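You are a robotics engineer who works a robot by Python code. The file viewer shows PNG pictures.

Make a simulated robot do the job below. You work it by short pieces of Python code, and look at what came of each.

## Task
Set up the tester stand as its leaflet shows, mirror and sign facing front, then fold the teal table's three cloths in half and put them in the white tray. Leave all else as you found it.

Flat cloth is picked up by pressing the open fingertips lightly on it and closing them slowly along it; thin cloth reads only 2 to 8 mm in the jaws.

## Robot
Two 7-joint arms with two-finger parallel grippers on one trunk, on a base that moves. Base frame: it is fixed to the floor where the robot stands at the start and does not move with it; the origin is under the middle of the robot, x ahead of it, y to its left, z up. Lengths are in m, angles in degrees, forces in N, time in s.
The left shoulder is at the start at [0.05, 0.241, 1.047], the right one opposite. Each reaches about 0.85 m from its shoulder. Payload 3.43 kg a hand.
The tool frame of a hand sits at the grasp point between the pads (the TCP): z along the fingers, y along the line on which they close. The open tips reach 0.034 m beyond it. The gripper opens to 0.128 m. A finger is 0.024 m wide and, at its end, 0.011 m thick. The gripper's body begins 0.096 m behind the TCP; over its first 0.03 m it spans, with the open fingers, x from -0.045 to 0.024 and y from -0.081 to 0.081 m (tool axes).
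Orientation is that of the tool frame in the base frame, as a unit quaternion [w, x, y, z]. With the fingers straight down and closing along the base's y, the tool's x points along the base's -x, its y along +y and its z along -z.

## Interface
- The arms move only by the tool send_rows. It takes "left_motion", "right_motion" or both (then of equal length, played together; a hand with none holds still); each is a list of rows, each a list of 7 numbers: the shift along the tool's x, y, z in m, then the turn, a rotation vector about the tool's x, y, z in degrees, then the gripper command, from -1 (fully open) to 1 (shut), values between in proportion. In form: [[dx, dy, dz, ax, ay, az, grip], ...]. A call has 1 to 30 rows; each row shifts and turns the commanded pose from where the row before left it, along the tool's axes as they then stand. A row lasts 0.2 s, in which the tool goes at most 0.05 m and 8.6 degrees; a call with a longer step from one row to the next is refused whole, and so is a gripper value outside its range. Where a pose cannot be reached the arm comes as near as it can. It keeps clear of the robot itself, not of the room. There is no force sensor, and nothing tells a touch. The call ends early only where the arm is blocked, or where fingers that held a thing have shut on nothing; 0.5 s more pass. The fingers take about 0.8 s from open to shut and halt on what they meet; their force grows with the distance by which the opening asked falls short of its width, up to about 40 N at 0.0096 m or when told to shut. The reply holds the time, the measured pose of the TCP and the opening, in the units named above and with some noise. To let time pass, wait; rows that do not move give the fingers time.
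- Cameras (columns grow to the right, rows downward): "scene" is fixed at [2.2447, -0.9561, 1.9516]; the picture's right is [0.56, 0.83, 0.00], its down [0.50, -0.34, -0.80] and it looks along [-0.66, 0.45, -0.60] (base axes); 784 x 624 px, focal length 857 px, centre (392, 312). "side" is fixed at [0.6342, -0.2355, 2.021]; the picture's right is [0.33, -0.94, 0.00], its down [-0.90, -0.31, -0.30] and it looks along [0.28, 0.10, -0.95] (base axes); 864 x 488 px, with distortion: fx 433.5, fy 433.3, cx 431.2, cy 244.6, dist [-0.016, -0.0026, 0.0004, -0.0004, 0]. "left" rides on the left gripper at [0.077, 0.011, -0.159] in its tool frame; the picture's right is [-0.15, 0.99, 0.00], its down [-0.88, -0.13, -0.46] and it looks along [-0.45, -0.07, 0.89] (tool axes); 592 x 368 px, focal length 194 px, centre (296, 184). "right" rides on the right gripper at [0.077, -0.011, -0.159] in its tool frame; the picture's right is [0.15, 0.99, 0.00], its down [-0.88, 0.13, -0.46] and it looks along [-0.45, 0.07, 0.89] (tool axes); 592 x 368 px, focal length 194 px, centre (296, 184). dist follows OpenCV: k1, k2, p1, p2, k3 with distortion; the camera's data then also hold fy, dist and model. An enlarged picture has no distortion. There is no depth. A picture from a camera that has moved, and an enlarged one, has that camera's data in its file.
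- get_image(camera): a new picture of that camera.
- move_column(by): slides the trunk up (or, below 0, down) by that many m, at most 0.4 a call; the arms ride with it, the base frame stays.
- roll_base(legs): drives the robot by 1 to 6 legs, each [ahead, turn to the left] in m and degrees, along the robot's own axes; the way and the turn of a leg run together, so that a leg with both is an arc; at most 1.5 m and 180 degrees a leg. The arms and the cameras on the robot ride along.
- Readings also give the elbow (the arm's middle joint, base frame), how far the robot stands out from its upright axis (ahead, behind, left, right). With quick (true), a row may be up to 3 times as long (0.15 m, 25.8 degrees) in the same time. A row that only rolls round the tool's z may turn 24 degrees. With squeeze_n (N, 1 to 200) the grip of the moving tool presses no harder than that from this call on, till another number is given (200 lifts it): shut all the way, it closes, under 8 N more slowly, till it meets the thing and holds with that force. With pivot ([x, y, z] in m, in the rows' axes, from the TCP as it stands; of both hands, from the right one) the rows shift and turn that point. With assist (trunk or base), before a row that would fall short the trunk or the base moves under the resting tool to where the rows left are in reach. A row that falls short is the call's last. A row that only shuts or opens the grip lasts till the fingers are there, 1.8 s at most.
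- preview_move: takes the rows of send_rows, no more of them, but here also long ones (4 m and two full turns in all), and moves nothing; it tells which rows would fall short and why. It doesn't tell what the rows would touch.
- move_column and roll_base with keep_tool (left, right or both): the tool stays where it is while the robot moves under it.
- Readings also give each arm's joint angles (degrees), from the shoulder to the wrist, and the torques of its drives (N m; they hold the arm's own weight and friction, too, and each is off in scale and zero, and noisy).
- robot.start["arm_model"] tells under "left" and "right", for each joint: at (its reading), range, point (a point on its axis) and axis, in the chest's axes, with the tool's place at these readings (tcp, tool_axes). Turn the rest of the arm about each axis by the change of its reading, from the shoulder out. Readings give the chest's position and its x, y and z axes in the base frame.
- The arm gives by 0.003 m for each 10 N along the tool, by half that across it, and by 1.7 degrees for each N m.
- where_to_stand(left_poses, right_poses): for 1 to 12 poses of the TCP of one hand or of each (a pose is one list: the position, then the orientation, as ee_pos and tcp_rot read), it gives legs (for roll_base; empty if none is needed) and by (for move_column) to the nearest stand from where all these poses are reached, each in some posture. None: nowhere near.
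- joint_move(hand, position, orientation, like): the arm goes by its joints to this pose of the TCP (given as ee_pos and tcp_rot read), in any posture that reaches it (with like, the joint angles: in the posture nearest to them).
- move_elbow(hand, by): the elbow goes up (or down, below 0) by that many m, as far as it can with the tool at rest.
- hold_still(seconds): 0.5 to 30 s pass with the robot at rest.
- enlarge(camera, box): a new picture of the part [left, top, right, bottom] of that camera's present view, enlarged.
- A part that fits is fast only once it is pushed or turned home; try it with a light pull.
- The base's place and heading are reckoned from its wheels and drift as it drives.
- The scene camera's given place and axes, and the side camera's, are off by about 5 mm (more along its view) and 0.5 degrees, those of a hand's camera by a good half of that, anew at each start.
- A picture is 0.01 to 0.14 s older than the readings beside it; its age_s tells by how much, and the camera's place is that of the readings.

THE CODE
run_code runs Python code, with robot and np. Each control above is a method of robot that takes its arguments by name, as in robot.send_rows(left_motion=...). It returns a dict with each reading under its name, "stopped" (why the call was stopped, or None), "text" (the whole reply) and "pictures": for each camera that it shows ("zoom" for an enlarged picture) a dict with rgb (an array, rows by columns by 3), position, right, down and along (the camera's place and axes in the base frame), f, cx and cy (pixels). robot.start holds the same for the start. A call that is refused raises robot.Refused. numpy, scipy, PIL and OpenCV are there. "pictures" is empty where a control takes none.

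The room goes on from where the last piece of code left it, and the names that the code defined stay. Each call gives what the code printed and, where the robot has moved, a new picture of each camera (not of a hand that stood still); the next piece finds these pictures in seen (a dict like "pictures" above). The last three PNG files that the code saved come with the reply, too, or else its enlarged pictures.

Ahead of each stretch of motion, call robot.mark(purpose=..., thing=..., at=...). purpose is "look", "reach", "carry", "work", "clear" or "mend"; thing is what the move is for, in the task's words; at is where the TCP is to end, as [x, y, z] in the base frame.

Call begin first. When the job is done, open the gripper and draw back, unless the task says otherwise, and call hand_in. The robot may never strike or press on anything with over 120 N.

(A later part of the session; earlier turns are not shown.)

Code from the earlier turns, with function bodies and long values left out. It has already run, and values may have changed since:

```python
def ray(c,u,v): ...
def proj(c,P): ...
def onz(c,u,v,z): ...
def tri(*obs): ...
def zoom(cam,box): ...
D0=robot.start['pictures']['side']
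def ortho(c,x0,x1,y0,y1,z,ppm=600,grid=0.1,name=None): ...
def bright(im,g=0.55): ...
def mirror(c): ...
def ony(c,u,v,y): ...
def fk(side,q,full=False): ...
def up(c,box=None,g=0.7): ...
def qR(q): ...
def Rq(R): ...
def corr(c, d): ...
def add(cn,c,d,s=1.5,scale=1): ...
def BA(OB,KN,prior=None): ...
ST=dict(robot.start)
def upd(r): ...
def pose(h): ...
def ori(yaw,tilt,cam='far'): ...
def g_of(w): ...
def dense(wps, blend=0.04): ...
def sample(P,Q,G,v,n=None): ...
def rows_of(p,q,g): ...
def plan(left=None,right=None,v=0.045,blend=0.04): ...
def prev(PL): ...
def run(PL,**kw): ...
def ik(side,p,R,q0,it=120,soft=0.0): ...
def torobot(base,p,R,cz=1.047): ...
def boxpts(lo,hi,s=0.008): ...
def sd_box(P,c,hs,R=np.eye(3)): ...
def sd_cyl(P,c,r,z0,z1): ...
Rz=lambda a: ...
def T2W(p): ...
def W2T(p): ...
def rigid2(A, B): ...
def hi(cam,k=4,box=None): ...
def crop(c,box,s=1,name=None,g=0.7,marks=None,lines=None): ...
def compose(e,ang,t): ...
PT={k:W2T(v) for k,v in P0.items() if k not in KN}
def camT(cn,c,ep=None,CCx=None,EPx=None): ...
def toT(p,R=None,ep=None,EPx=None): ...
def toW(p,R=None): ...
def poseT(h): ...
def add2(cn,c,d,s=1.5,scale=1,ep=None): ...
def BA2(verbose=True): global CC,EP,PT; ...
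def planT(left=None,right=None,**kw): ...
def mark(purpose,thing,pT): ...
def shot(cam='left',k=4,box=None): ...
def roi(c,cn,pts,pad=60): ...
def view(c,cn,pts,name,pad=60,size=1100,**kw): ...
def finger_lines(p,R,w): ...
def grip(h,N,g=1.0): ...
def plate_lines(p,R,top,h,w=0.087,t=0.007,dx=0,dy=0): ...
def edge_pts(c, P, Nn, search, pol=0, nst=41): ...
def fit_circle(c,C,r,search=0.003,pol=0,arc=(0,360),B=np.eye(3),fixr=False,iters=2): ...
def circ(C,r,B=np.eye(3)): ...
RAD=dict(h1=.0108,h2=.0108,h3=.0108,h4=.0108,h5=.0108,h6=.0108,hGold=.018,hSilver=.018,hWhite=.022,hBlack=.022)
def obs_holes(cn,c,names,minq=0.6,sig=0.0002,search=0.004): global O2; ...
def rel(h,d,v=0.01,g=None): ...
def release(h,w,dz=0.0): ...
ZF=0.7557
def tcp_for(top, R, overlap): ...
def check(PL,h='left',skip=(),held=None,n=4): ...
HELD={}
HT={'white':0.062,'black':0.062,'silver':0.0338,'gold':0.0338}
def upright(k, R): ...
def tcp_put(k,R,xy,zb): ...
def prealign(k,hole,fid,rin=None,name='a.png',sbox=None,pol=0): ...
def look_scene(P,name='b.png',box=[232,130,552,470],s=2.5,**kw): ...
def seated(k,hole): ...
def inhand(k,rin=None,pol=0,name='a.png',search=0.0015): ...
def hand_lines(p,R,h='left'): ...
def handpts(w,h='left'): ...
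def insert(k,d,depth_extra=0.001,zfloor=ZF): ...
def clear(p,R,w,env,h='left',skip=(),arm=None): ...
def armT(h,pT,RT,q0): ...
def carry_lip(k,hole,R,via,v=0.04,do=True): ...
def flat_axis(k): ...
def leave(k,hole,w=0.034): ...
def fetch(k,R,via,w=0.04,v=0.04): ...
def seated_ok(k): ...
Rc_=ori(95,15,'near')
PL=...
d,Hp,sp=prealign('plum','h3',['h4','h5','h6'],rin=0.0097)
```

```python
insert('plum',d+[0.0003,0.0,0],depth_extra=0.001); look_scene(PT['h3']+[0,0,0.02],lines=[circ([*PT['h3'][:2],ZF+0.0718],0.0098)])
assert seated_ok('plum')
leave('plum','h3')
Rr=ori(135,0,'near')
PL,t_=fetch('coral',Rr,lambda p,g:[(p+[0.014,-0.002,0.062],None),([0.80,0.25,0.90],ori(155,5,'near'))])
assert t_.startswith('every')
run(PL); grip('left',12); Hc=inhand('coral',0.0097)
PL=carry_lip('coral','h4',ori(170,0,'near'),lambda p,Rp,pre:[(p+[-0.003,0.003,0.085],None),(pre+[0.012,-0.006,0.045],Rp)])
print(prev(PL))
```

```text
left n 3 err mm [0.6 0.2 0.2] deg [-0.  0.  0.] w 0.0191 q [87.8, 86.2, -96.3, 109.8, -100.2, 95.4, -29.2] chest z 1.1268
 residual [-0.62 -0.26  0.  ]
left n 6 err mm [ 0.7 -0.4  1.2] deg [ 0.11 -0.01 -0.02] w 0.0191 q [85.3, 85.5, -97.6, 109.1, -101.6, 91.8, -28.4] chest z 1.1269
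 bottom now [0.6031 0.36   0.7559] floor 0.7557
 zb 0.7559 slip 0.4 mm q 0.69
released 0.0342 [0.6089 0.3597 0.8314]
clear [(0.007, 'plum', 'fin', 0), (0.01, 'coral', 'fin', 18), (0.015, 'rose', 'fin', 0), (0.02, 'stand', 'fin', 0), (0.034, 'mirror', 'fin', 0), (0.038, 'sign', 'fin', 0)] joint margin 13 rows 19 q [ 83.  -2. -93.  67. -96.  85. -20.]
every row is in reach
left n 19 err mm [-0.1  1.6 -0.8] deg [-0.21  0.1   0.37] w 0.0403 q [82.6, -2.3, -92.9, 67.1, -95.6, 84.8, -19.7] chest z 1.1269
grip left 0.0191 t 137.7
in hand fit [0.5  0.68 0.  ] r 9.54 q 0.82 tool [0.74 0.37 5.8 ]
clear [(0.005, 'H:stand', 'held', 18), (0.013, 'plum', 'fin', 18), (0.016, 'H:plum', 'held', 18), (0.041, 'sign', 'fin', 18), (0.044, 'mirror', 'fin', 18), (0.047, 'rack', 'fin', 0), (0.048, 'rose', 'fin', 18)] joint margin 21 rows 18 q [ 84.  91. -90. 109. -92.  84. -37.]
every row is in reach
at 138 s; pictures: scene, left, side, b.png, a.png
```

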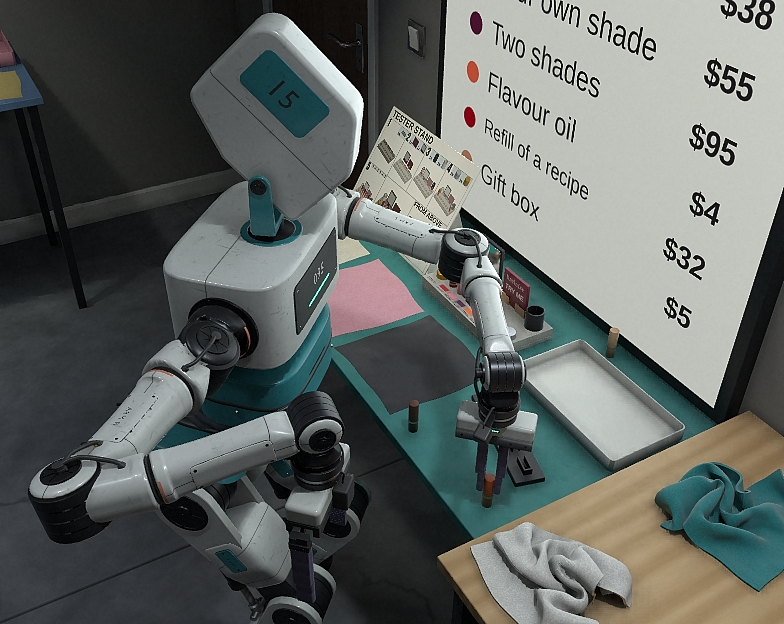

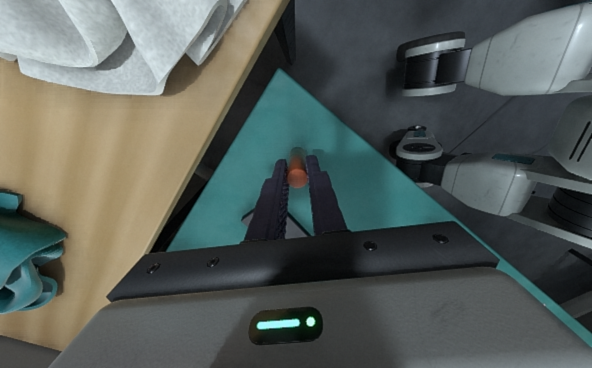

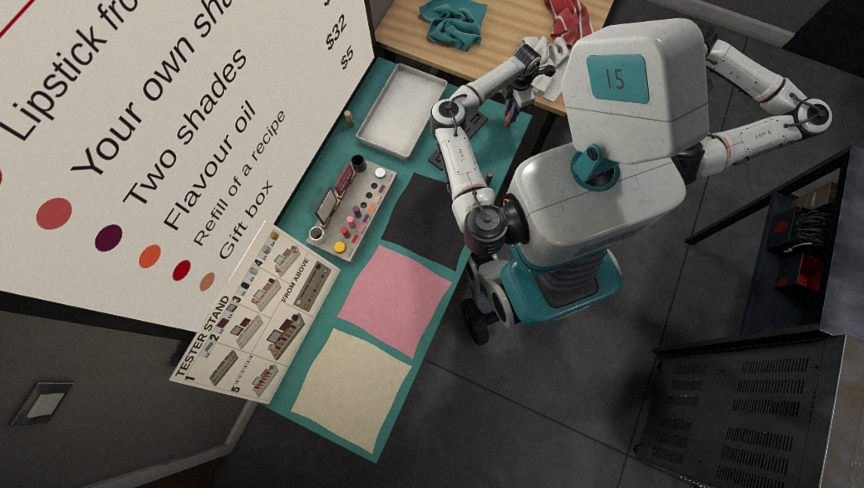

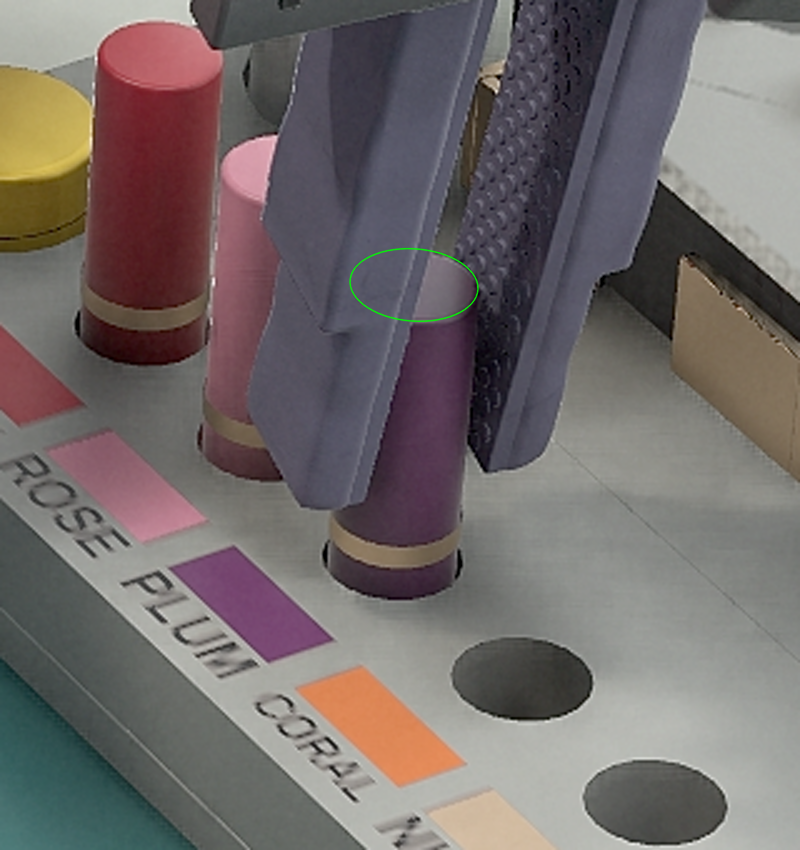

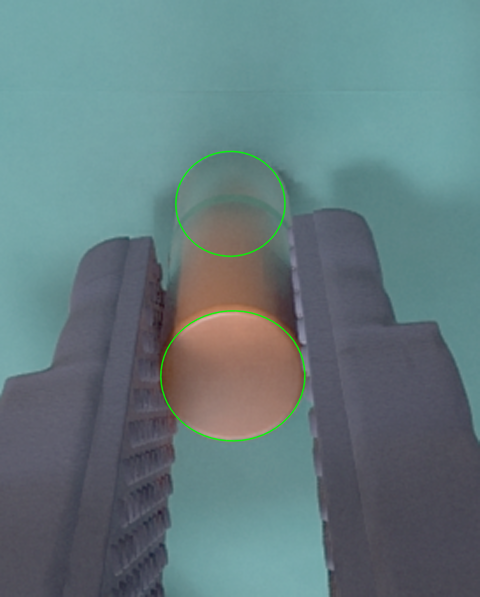

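```python
run(PL)
d,Hp,sp=prealign('coral','h4',['h5','h6'],rin=0.0097)
```

```text
left n 18 err mm [0.4 0.9 0.7] deg [ 0.36  0.05 -0.19] w 0.0191 q [80.8, 91.0, -86.8, 109.4, -92.1, 84.1, -36.7] chest z 1.127
 fid h5 [-0.  -0.2] q 1.00
 fid h6 [-0.02 -0.23] q 1.00
 held top moved [-0.08 -0.07  0.  ] r 9.64 q 0.82
 bottom [0.6385 0.3616 0.7813] to hole mm [-0.27 -1.64 -5.74] axis [ 0.08 -0.36]
at 142 s; pictures: scene, left, side, a.png, b.png
```

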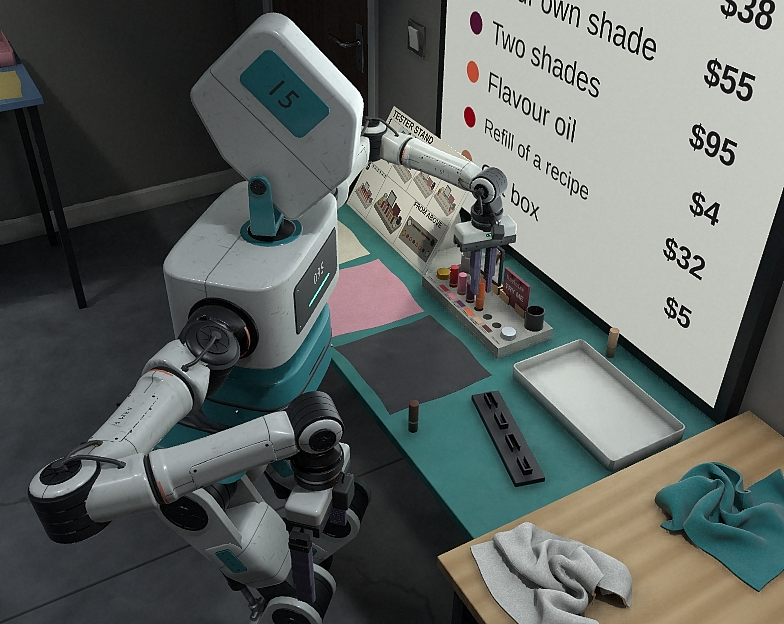

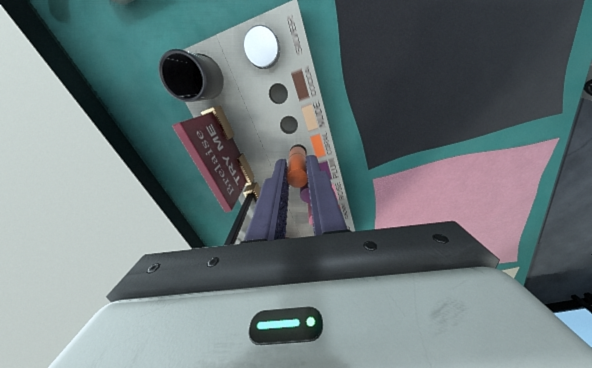

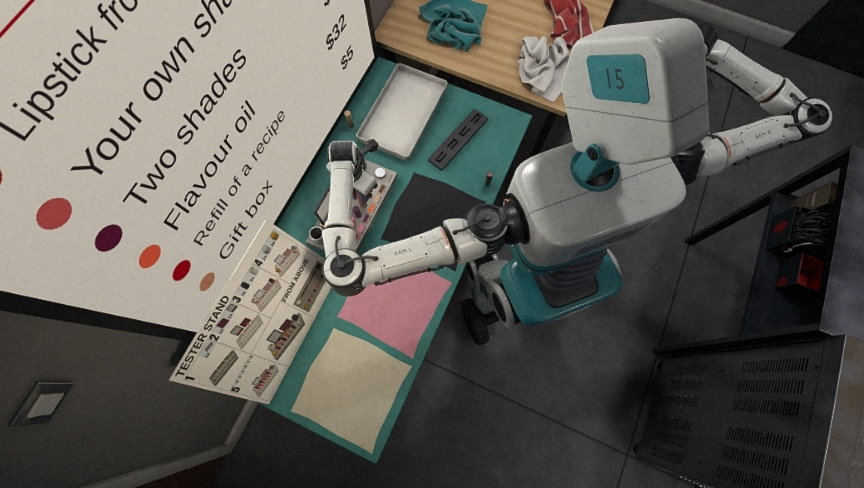

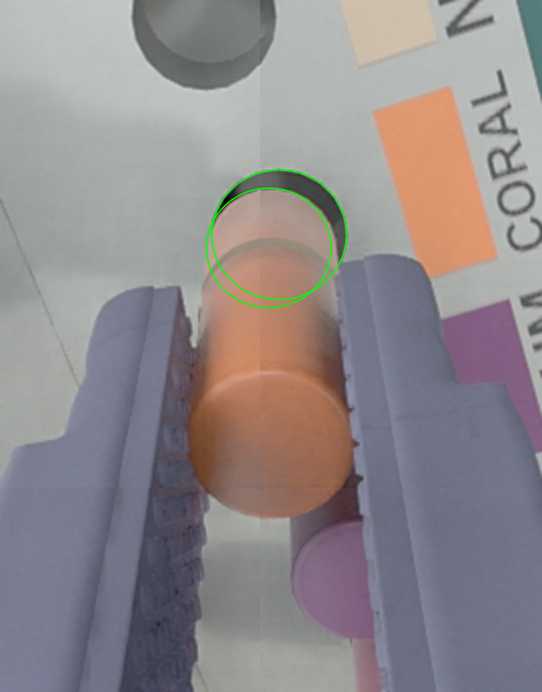

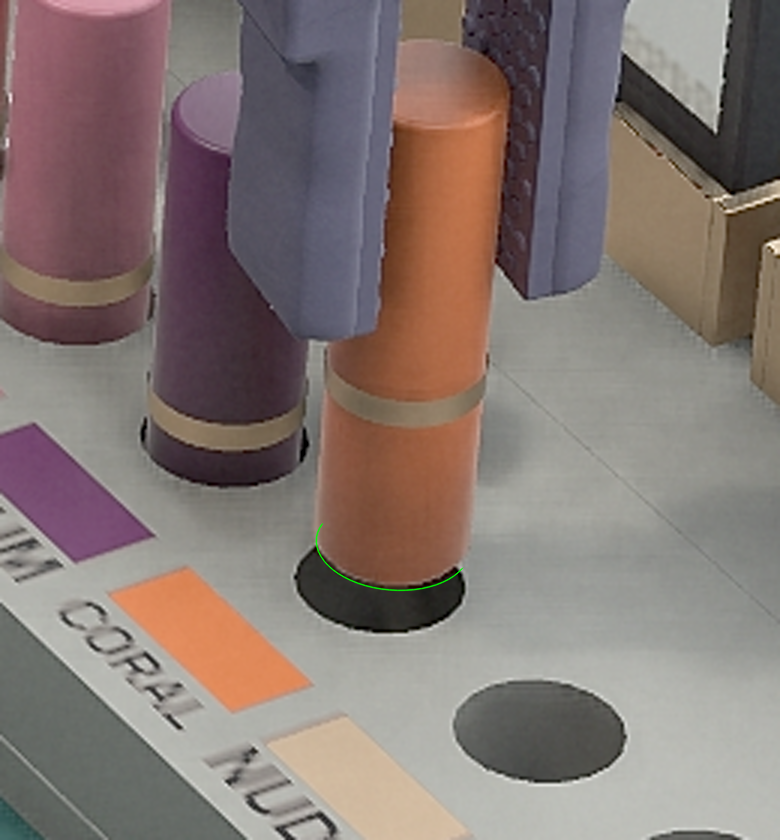

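```python
insert('coral',d,depth_extra=0.001); look_scene(PT['h4']+[0,0,0.02],lines=[circ([*PT['h4'][:2],ZF+0.0718],0.0098)])
assert seated_ok('coral')
leave('coral','h4')
Rc_=ori(88,20,'near')
PL,t_=fetch('nude',Rc_,lambda p,g:[(p+[0.005,-0.003,0.06],None),([0.78,0.36,0.905],ori(130,12,'near')),(g+[0,-0.025,0.08],Rc_,0.04)])
```

```text
left n 3 err mm [ 0.3  0.  -0.4] deg [0. 0. 0.] w 0.0191 q [80.3, 91.1, -87.2, 109.7, -92.4, 83.3, -36.4] chest z 1.127
 residual [-0.3  -0.04  0.  ]
left n 5 err mm [0.2 0.  1. ] deg [0. 0. 0.] w 0.0191 q [77.9, 90.5, -88.7, 109.1, -93.7, 79.5, -36.2] chest z 1.1271
 bottom now [0.6384 0.36   0.7557] floor 0.7557
 zb 0.7557 slip 0.3 mm q 0.79
released 0.0339 [0.6379 0.3601 0.8332]
clear [(0.007, 'coral', 'fin', 0), (0.01, 'nude', 'fin', 16), (0.015, 'plum', 'fin', 0), (0.023, 'wall', 'fin', 16), (0.024, 'stand', 'fin', 0), (0.034, 'sign', 'fin', 0)] joint margin 15 rows 17 q [  80.   38.  -88.   52. -111.   72. -119.]
every row is in reach
at 145 s; pictures: scene, left, side, b.png
```

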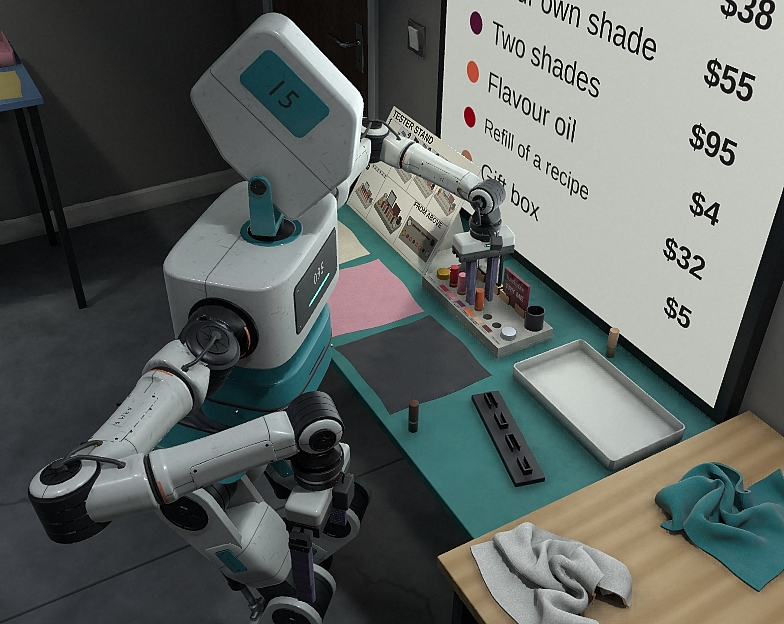

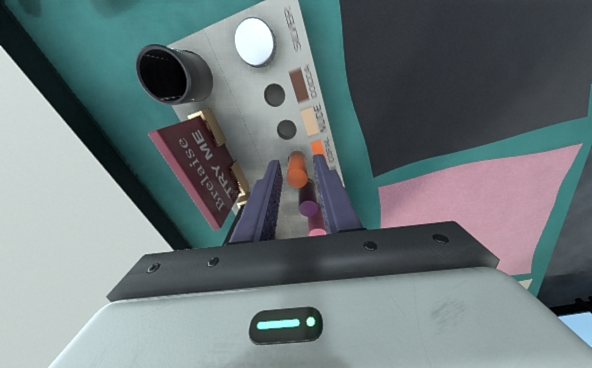

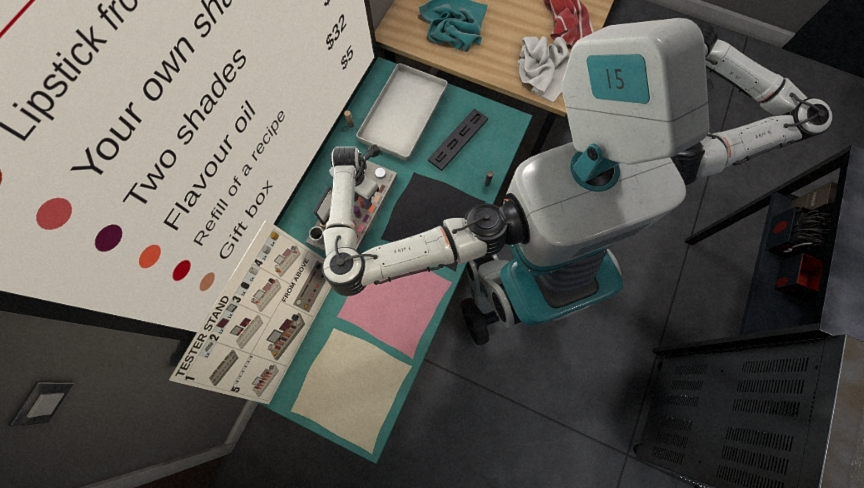

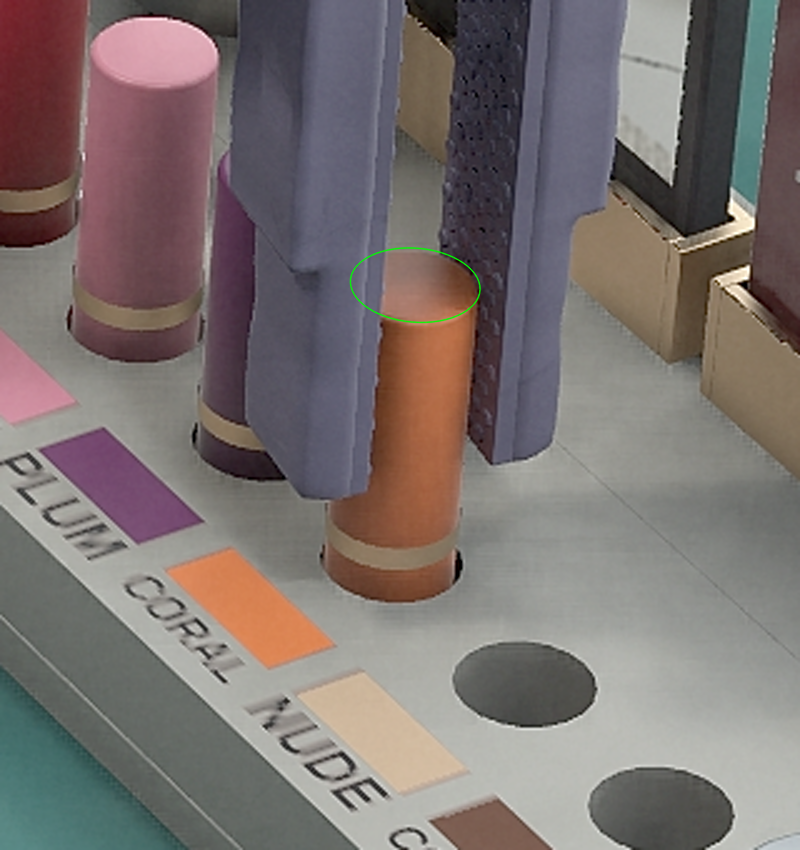

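```python
run(PL); grip('left',12); Hc=inhand('nude',0.0097)
PL=carry_lip('nude','h5',ori(172,20,'near'),lambda p,Rp,pre:[(p+[0,-0.008,0.085],None),([0.81,0.37,0.905],ori(135,20,'near')),(pre+[0.015,-0.003,0.04],Rp)])
print(prev(PL))
```

```text
left n 17 err mm [-0.6 -0.2 -0.4] deg [0.24 0.13 0.  ] w 0.0409 q [81.4, 38.5, -91.0, 52.2, -109.3, 70.6, -118.6] chest z 1.1266
grip left 0.0191 t 151.0
in hand fit [-0.38  0.58  0.  ] r 9.56 q 0.76 tool [-5.66 -0.3   5.71]
clear [(0.005, 'H:stand', 'held', 17), (0.011, 'coral', 'fin', 17), (0.016, 'H:coral', 'held', 17), (0.023, 'wall', 'fin', 0), (0.03, 'H:wall', 'held', 0), (0.035, 'H:black', 'held', 12), (0.035, 'H:silver', 'held', 13)] joint margin 8 rows 17 q [  83.   70.  -90.  103. -101.  103.  -20.]
every row is in reach
at 151 s; pictures: scene, left, side, a.png
```

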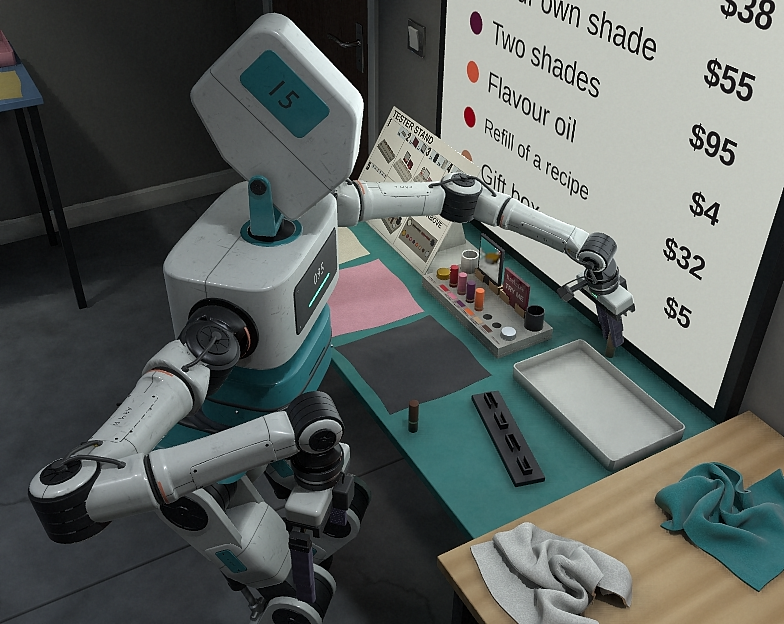

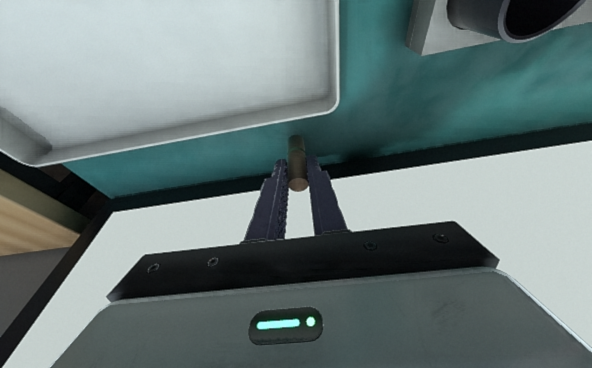

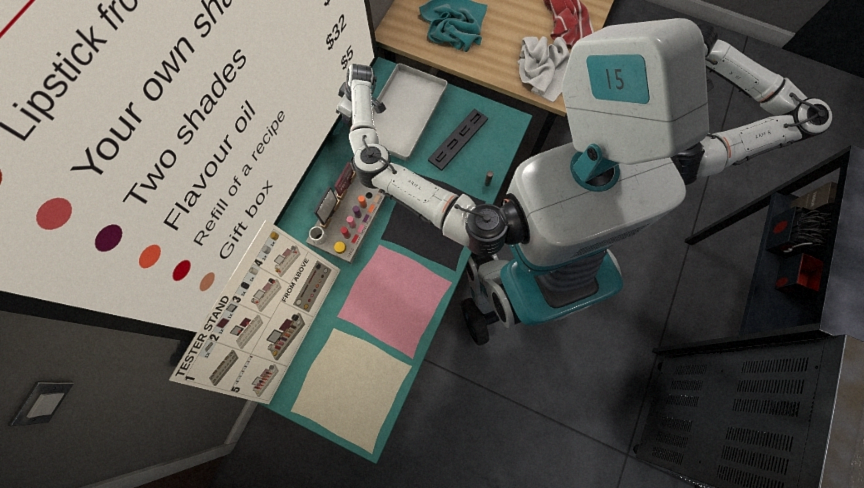

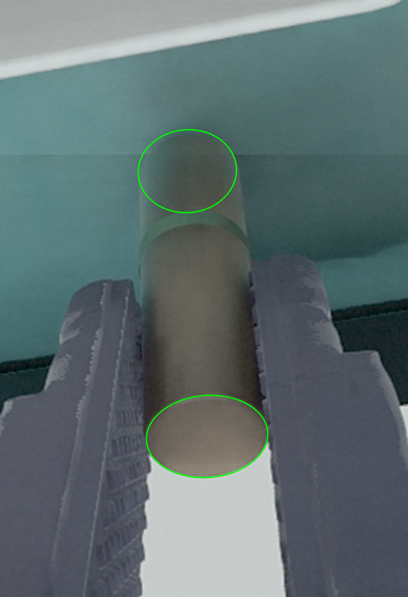

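```python
run(PL)
d,Hp,sp=prealign('nude','h5',['h6'],rin=0.0097)
```

```text
left n 17 err mm [-0.3  0.4  0.3] deg [-0.34 -0.26  0.2 ] w 0.0191 q [83.1, 70.3, -90.4, 103.0, -100.4, 102.7, -20.3] chest z 1.1265
 fid h6 [-0.39  0.36] q 1.00
 held top moved [-0.97  0.25  0.  ] r 9.53 q 0.76
 bottom [0.6743 0.3601 0.7809] to hole mm [-0.47  0.46 -5.25] axis [-0.28  0.32]
at 155 s; pictures: scene, left, side, a.png, b.png
```

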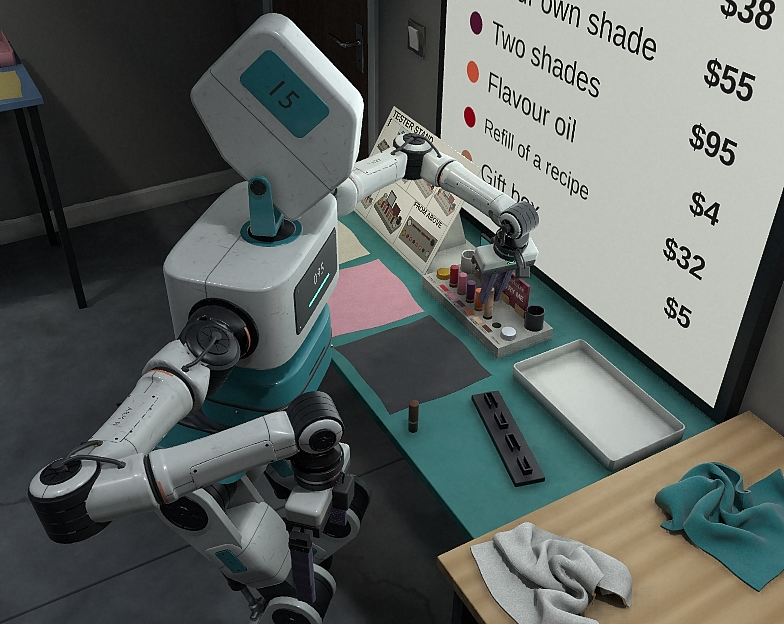

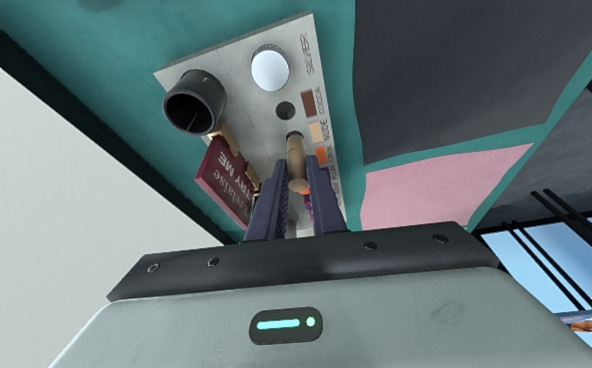

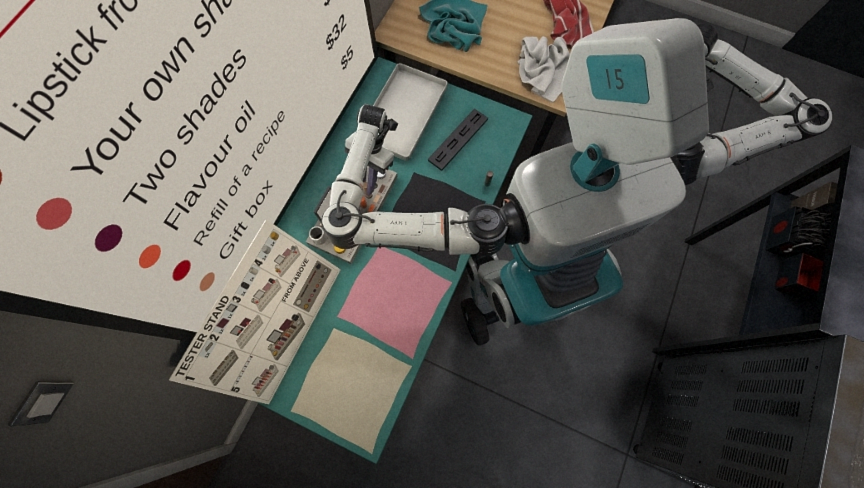

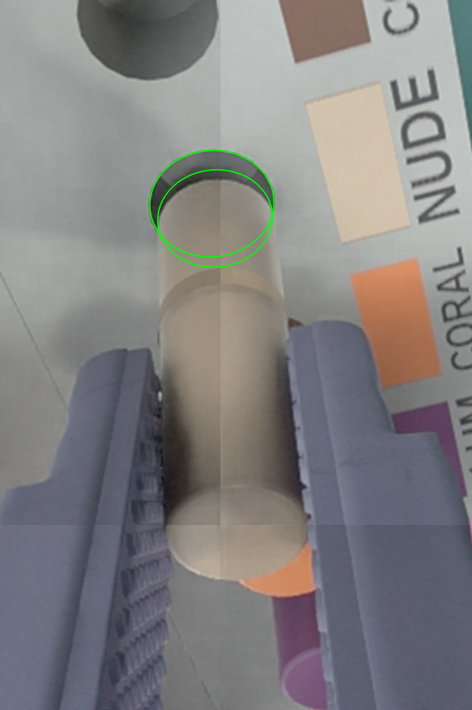

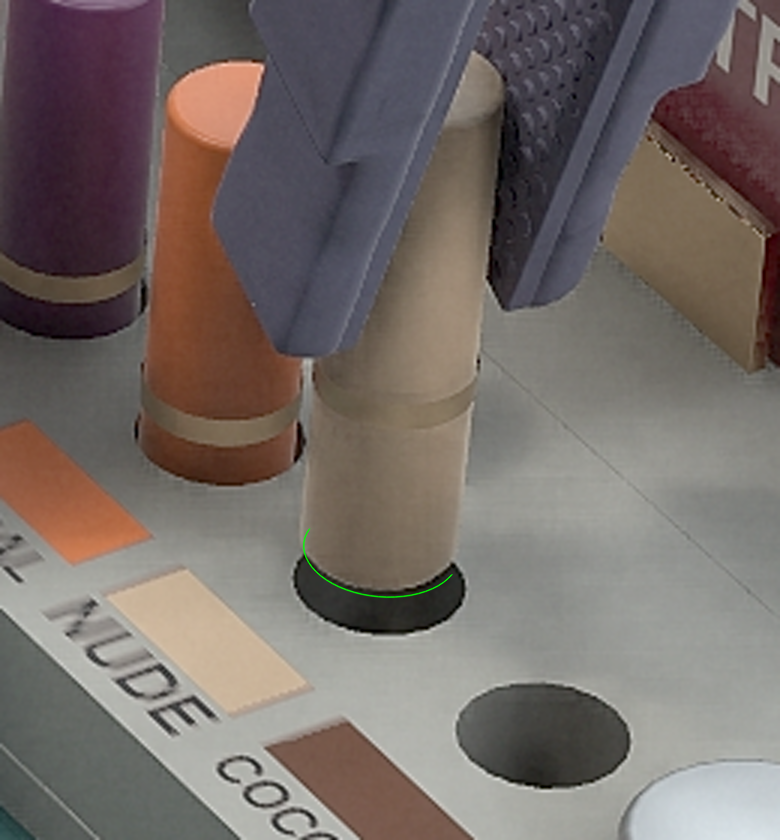

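```python
pT,RT=poseT('left'); sh=np.array([-0.00095,0.00015,0])
HELD['nude']=(HELD['nude'][0]+RT.T@sh,HELD['nude'][1])
insert('nude',d-sh,depth_extra=0.001); look_scene(PT['h5']+[0,0,0.02],lines=[circ([*PT['h5'][:2],ZF+0.0718],0.0098)])
print(seated_ok('nude'))
```

```text
residual [0.48 0.31 0.  ]
left n 6 err mm [ 0.3 -0.7  1.1] deg [0.01 0.11 0.  ] w 0.0191 q [80.3, 69.5, -91.5, 102.0, -102.1, 99.3, -19.8] chest z 1.1266
 bottom now [0.674  0.3599 0.7558] floor 0.7557
 zb 0.7558 slip 0.2 mm q 0.79
True
at 156 s; pictures: scene, left, side, b.png
```

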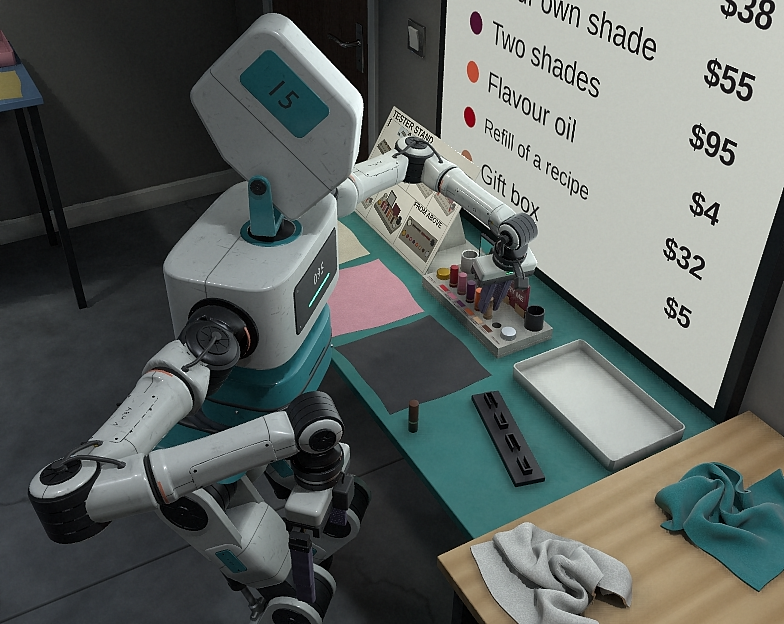

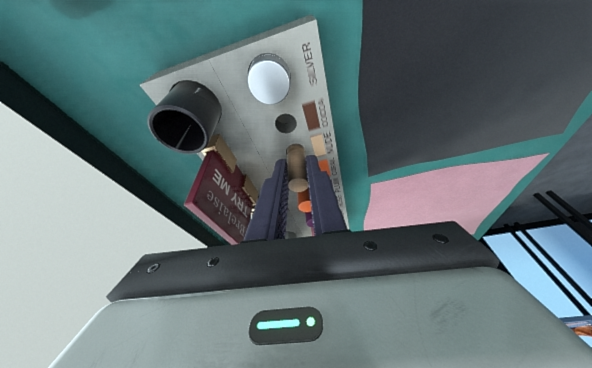

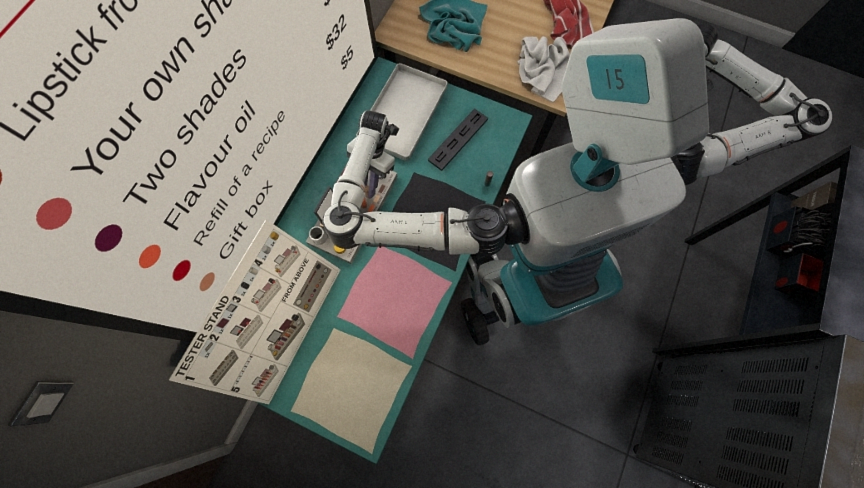

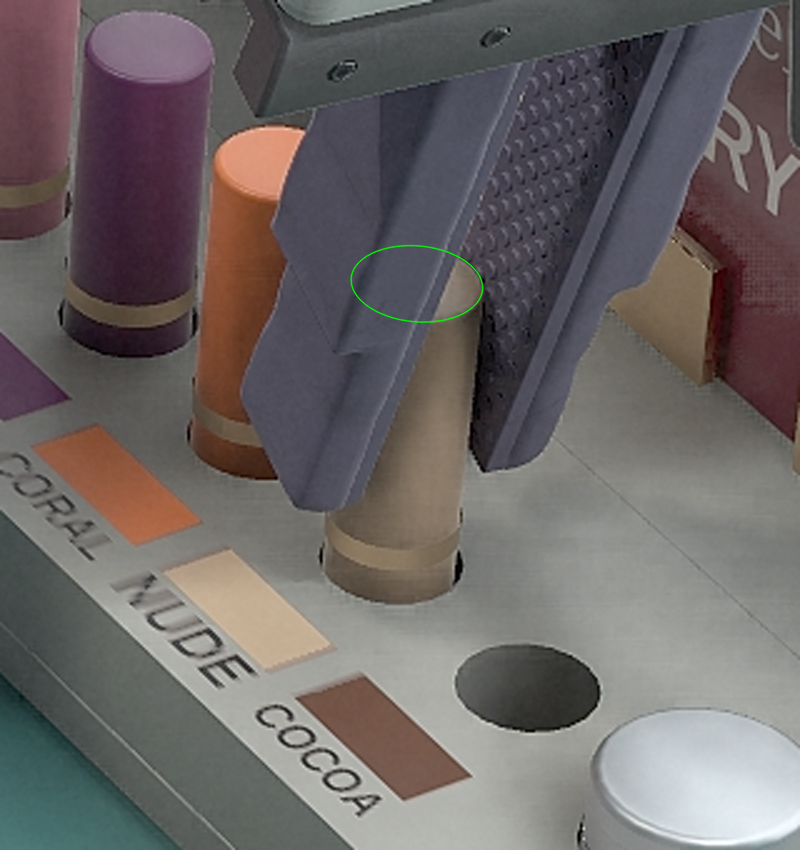

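```python
leave('nude','h5')
Rr=ori(150,0,'near')
PL,t_=fetch('cocoa',Rr,lambda p,g:[(p+[0.016,-0.002,0.062],None),([0.80,0.2,0.895],ori(158,6,'near'))])
assert t_.startswith('every')
run(PL); grip('left',12); Hc=inhand('cocoa',0.0097,name='c.png')
assert abs(ST['left_gripper_width']-0.019)<0.002
PL=carry_lip('cocoa','h6',ori(170,0,'near'),lambda p,Rp,pre:[(p+[-0.003,0.003,0.075],None),(pre+[0.006,-0.012,0.035],Rp)])
t_=prev(PL); assert t_.startswith('every'),t_
run(PL)
d,Hp,sp=prealign('cocoa','h6',[],rin=0.0097)
print(fit_circle(camT('left',Hp),PT['h6'],RAD['h6'],0.0012,pol=1,arc=(-80,60),fixr=True),PT['h6'])
```

```text
released 0.0342 [0.6822 0.3596 0.8309]
clear [(0.007, 'nude', 'fin', 0), (0.01, 'cocoa', 'fin', 13), (0.014, 'coral', 'fin', 0), (0.02, 'stand', 'fin', 0), (0.034, 'sign', 'fin', 0), (0.046, 'black', 'fin', 0)] joint margin 8 rows 14 q [  75.   31.  -90.  128. -105.   92.   22.]
every row is in reach
left n 14 err mm [-0.4 -0.4  0.6] deg [-0.26  0.32  0.1 ] w 0.0403 q [78.7, 30.4, -93.9, 127.4, -103.2, 88.3, 22.6] chest z 1.1274
grip left 0.0191 t 162.4
in hand fit [-0.45  0.22  0.  ] r 9.52 q 0.87 tool [-0.28  0.48  6.7 ]
clear [(0.005, 'H:stand', 'held', 13), (0.014, 'nude', 'fin', 13), (0.016, 'H:nude', 'held', 13), (0.017, 'H:silver', 'held', 12), (0.038, 'black', 'fin', 13), (0.039, 'silver', 'fin', 13), (0.041, 'sign', 'fin', 13)] joint margin 13 rows 13 q [ 81.  79. -86. 105. -93.  86. -28.]
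left n 13 err mm [-0.   0.7 -0.8] deg [-0.05 -0.26 -0.53] w 0.0191 q [77.2, 78.7, -81.5, 105.3, -93.4, 86.7, -28.9] chest z 1.1274
 held top moved [-0.32 -0.06  0.  ] r 9.58 q 0.86
 bottom [0.7105 0.3609 0.7798] to hole mm [-0.26 -0.64 -4.25] axis [-0.26  0.03]
(array([0.7099, 0.3601, 0.7755]), 0.0108, 1.0) [0.7102 0.3602 0.7755]
at 165 s; pictures: scene, left, side, c.png, a.png, b.png
```

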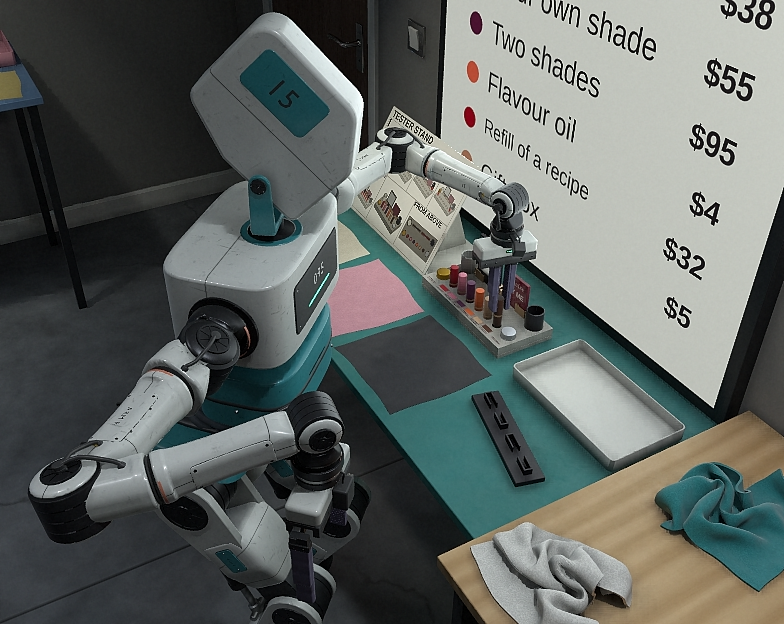

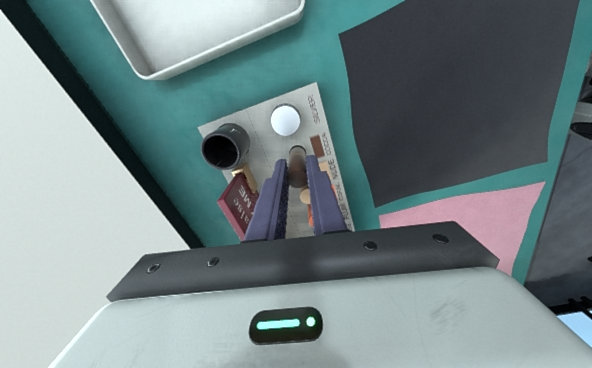

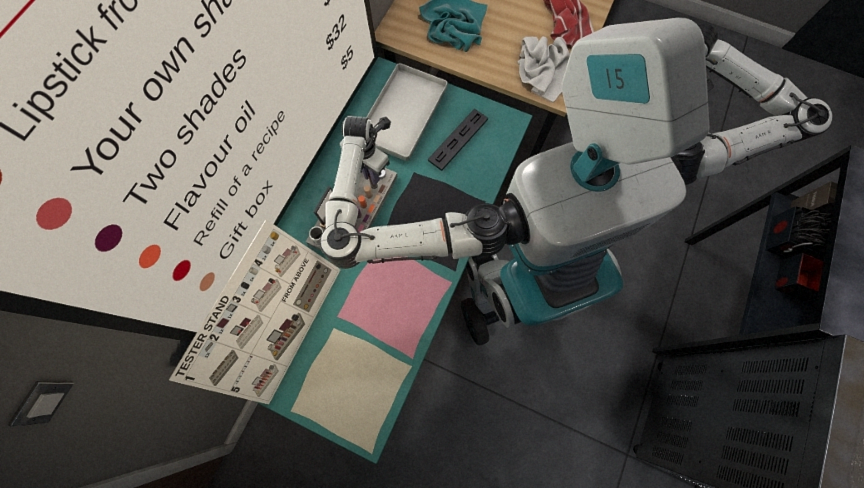

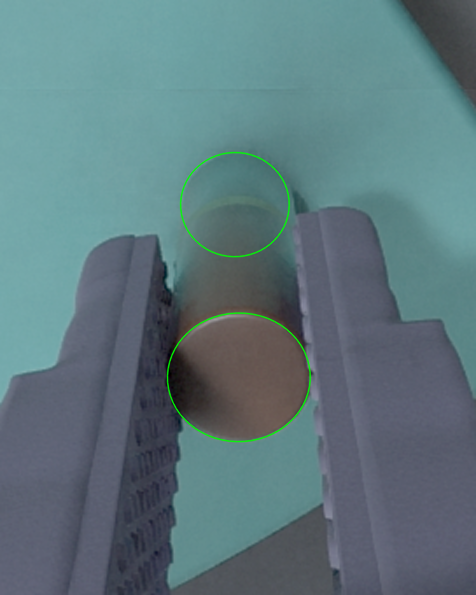

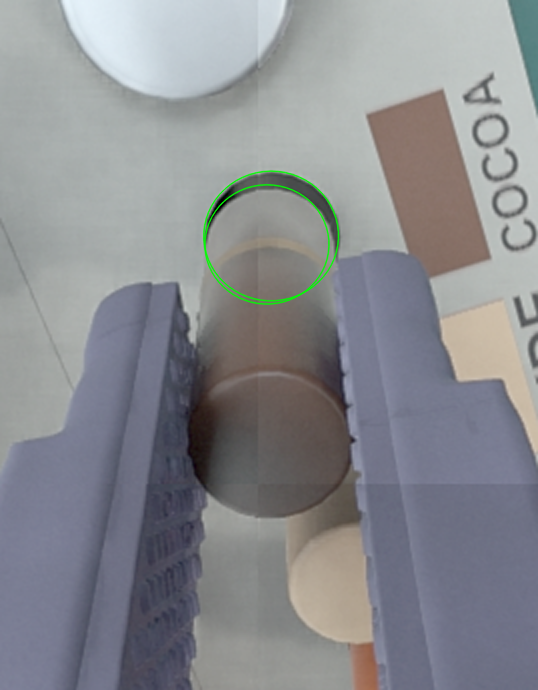

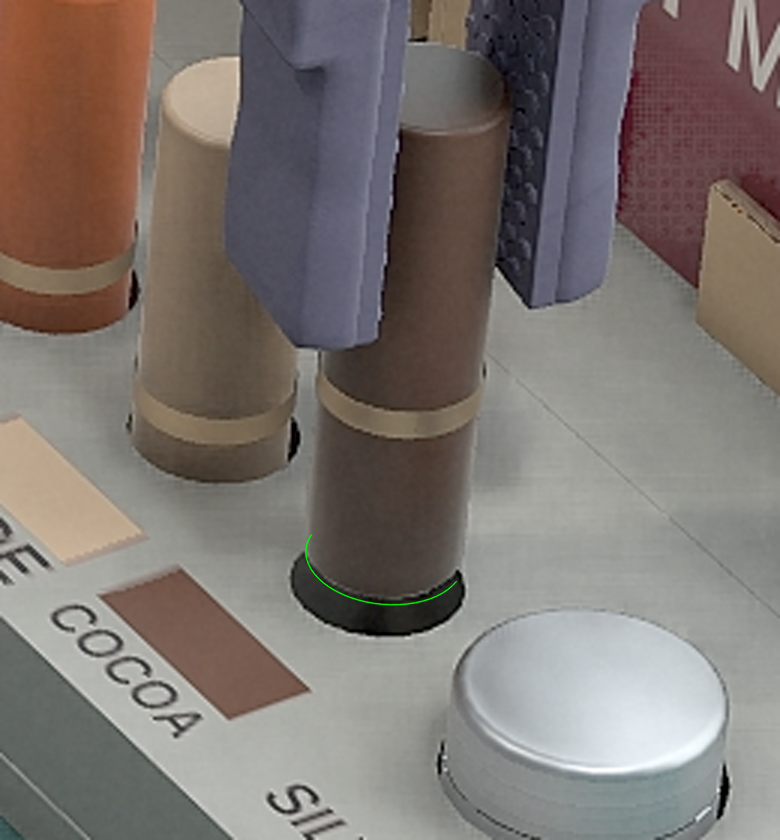

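```python
insert('cocoa',d+[-0.0001,-0.0001,0],depth_extra=0.001)
print(seated_ok('cocoa'))
look_scene(PT['h6']+[0,0,0.02],lines=[circ([*PT['h6'][:2],ZF+0.0718],0.0098)])
ortho(camT('side',D0),-0.05,1.25,-0.05,0.6,0.745,ppm=950,grid=0.05,name='a.png');
Hk=shot(); ortho(camT('left',Hk),0.45,1.0,-0.05,0.45,0.745,ppm=1600,grid=0.05,name='c.png');
```

```text
left n 2 err mm [ 0.2 -0.4  0.3] deg [-0.    0.    0.57] w 0.0191 q [77.0, 78.8, -81.7, 105.6, -93.6, 86.4, -28.2] chest z 1.1274
 residual [-0.25  0.38  0.  ]
left n 6 err mm [ 0.  -0.1  0.8] deg [-0.    0.    0.11] w 0.0191 q [74.5, 78.3, -82.8, 104.9, -95.1, 83.0, -28.2] chest z 1.1274
 bottom now [0.7101 0.3601 0.7555] floor 0.7557
 zb 0.7555 slip 0.2 mm q 0.87
True
at 168 s; pictures: scene, left, side, b.png, a.png, c.png
```

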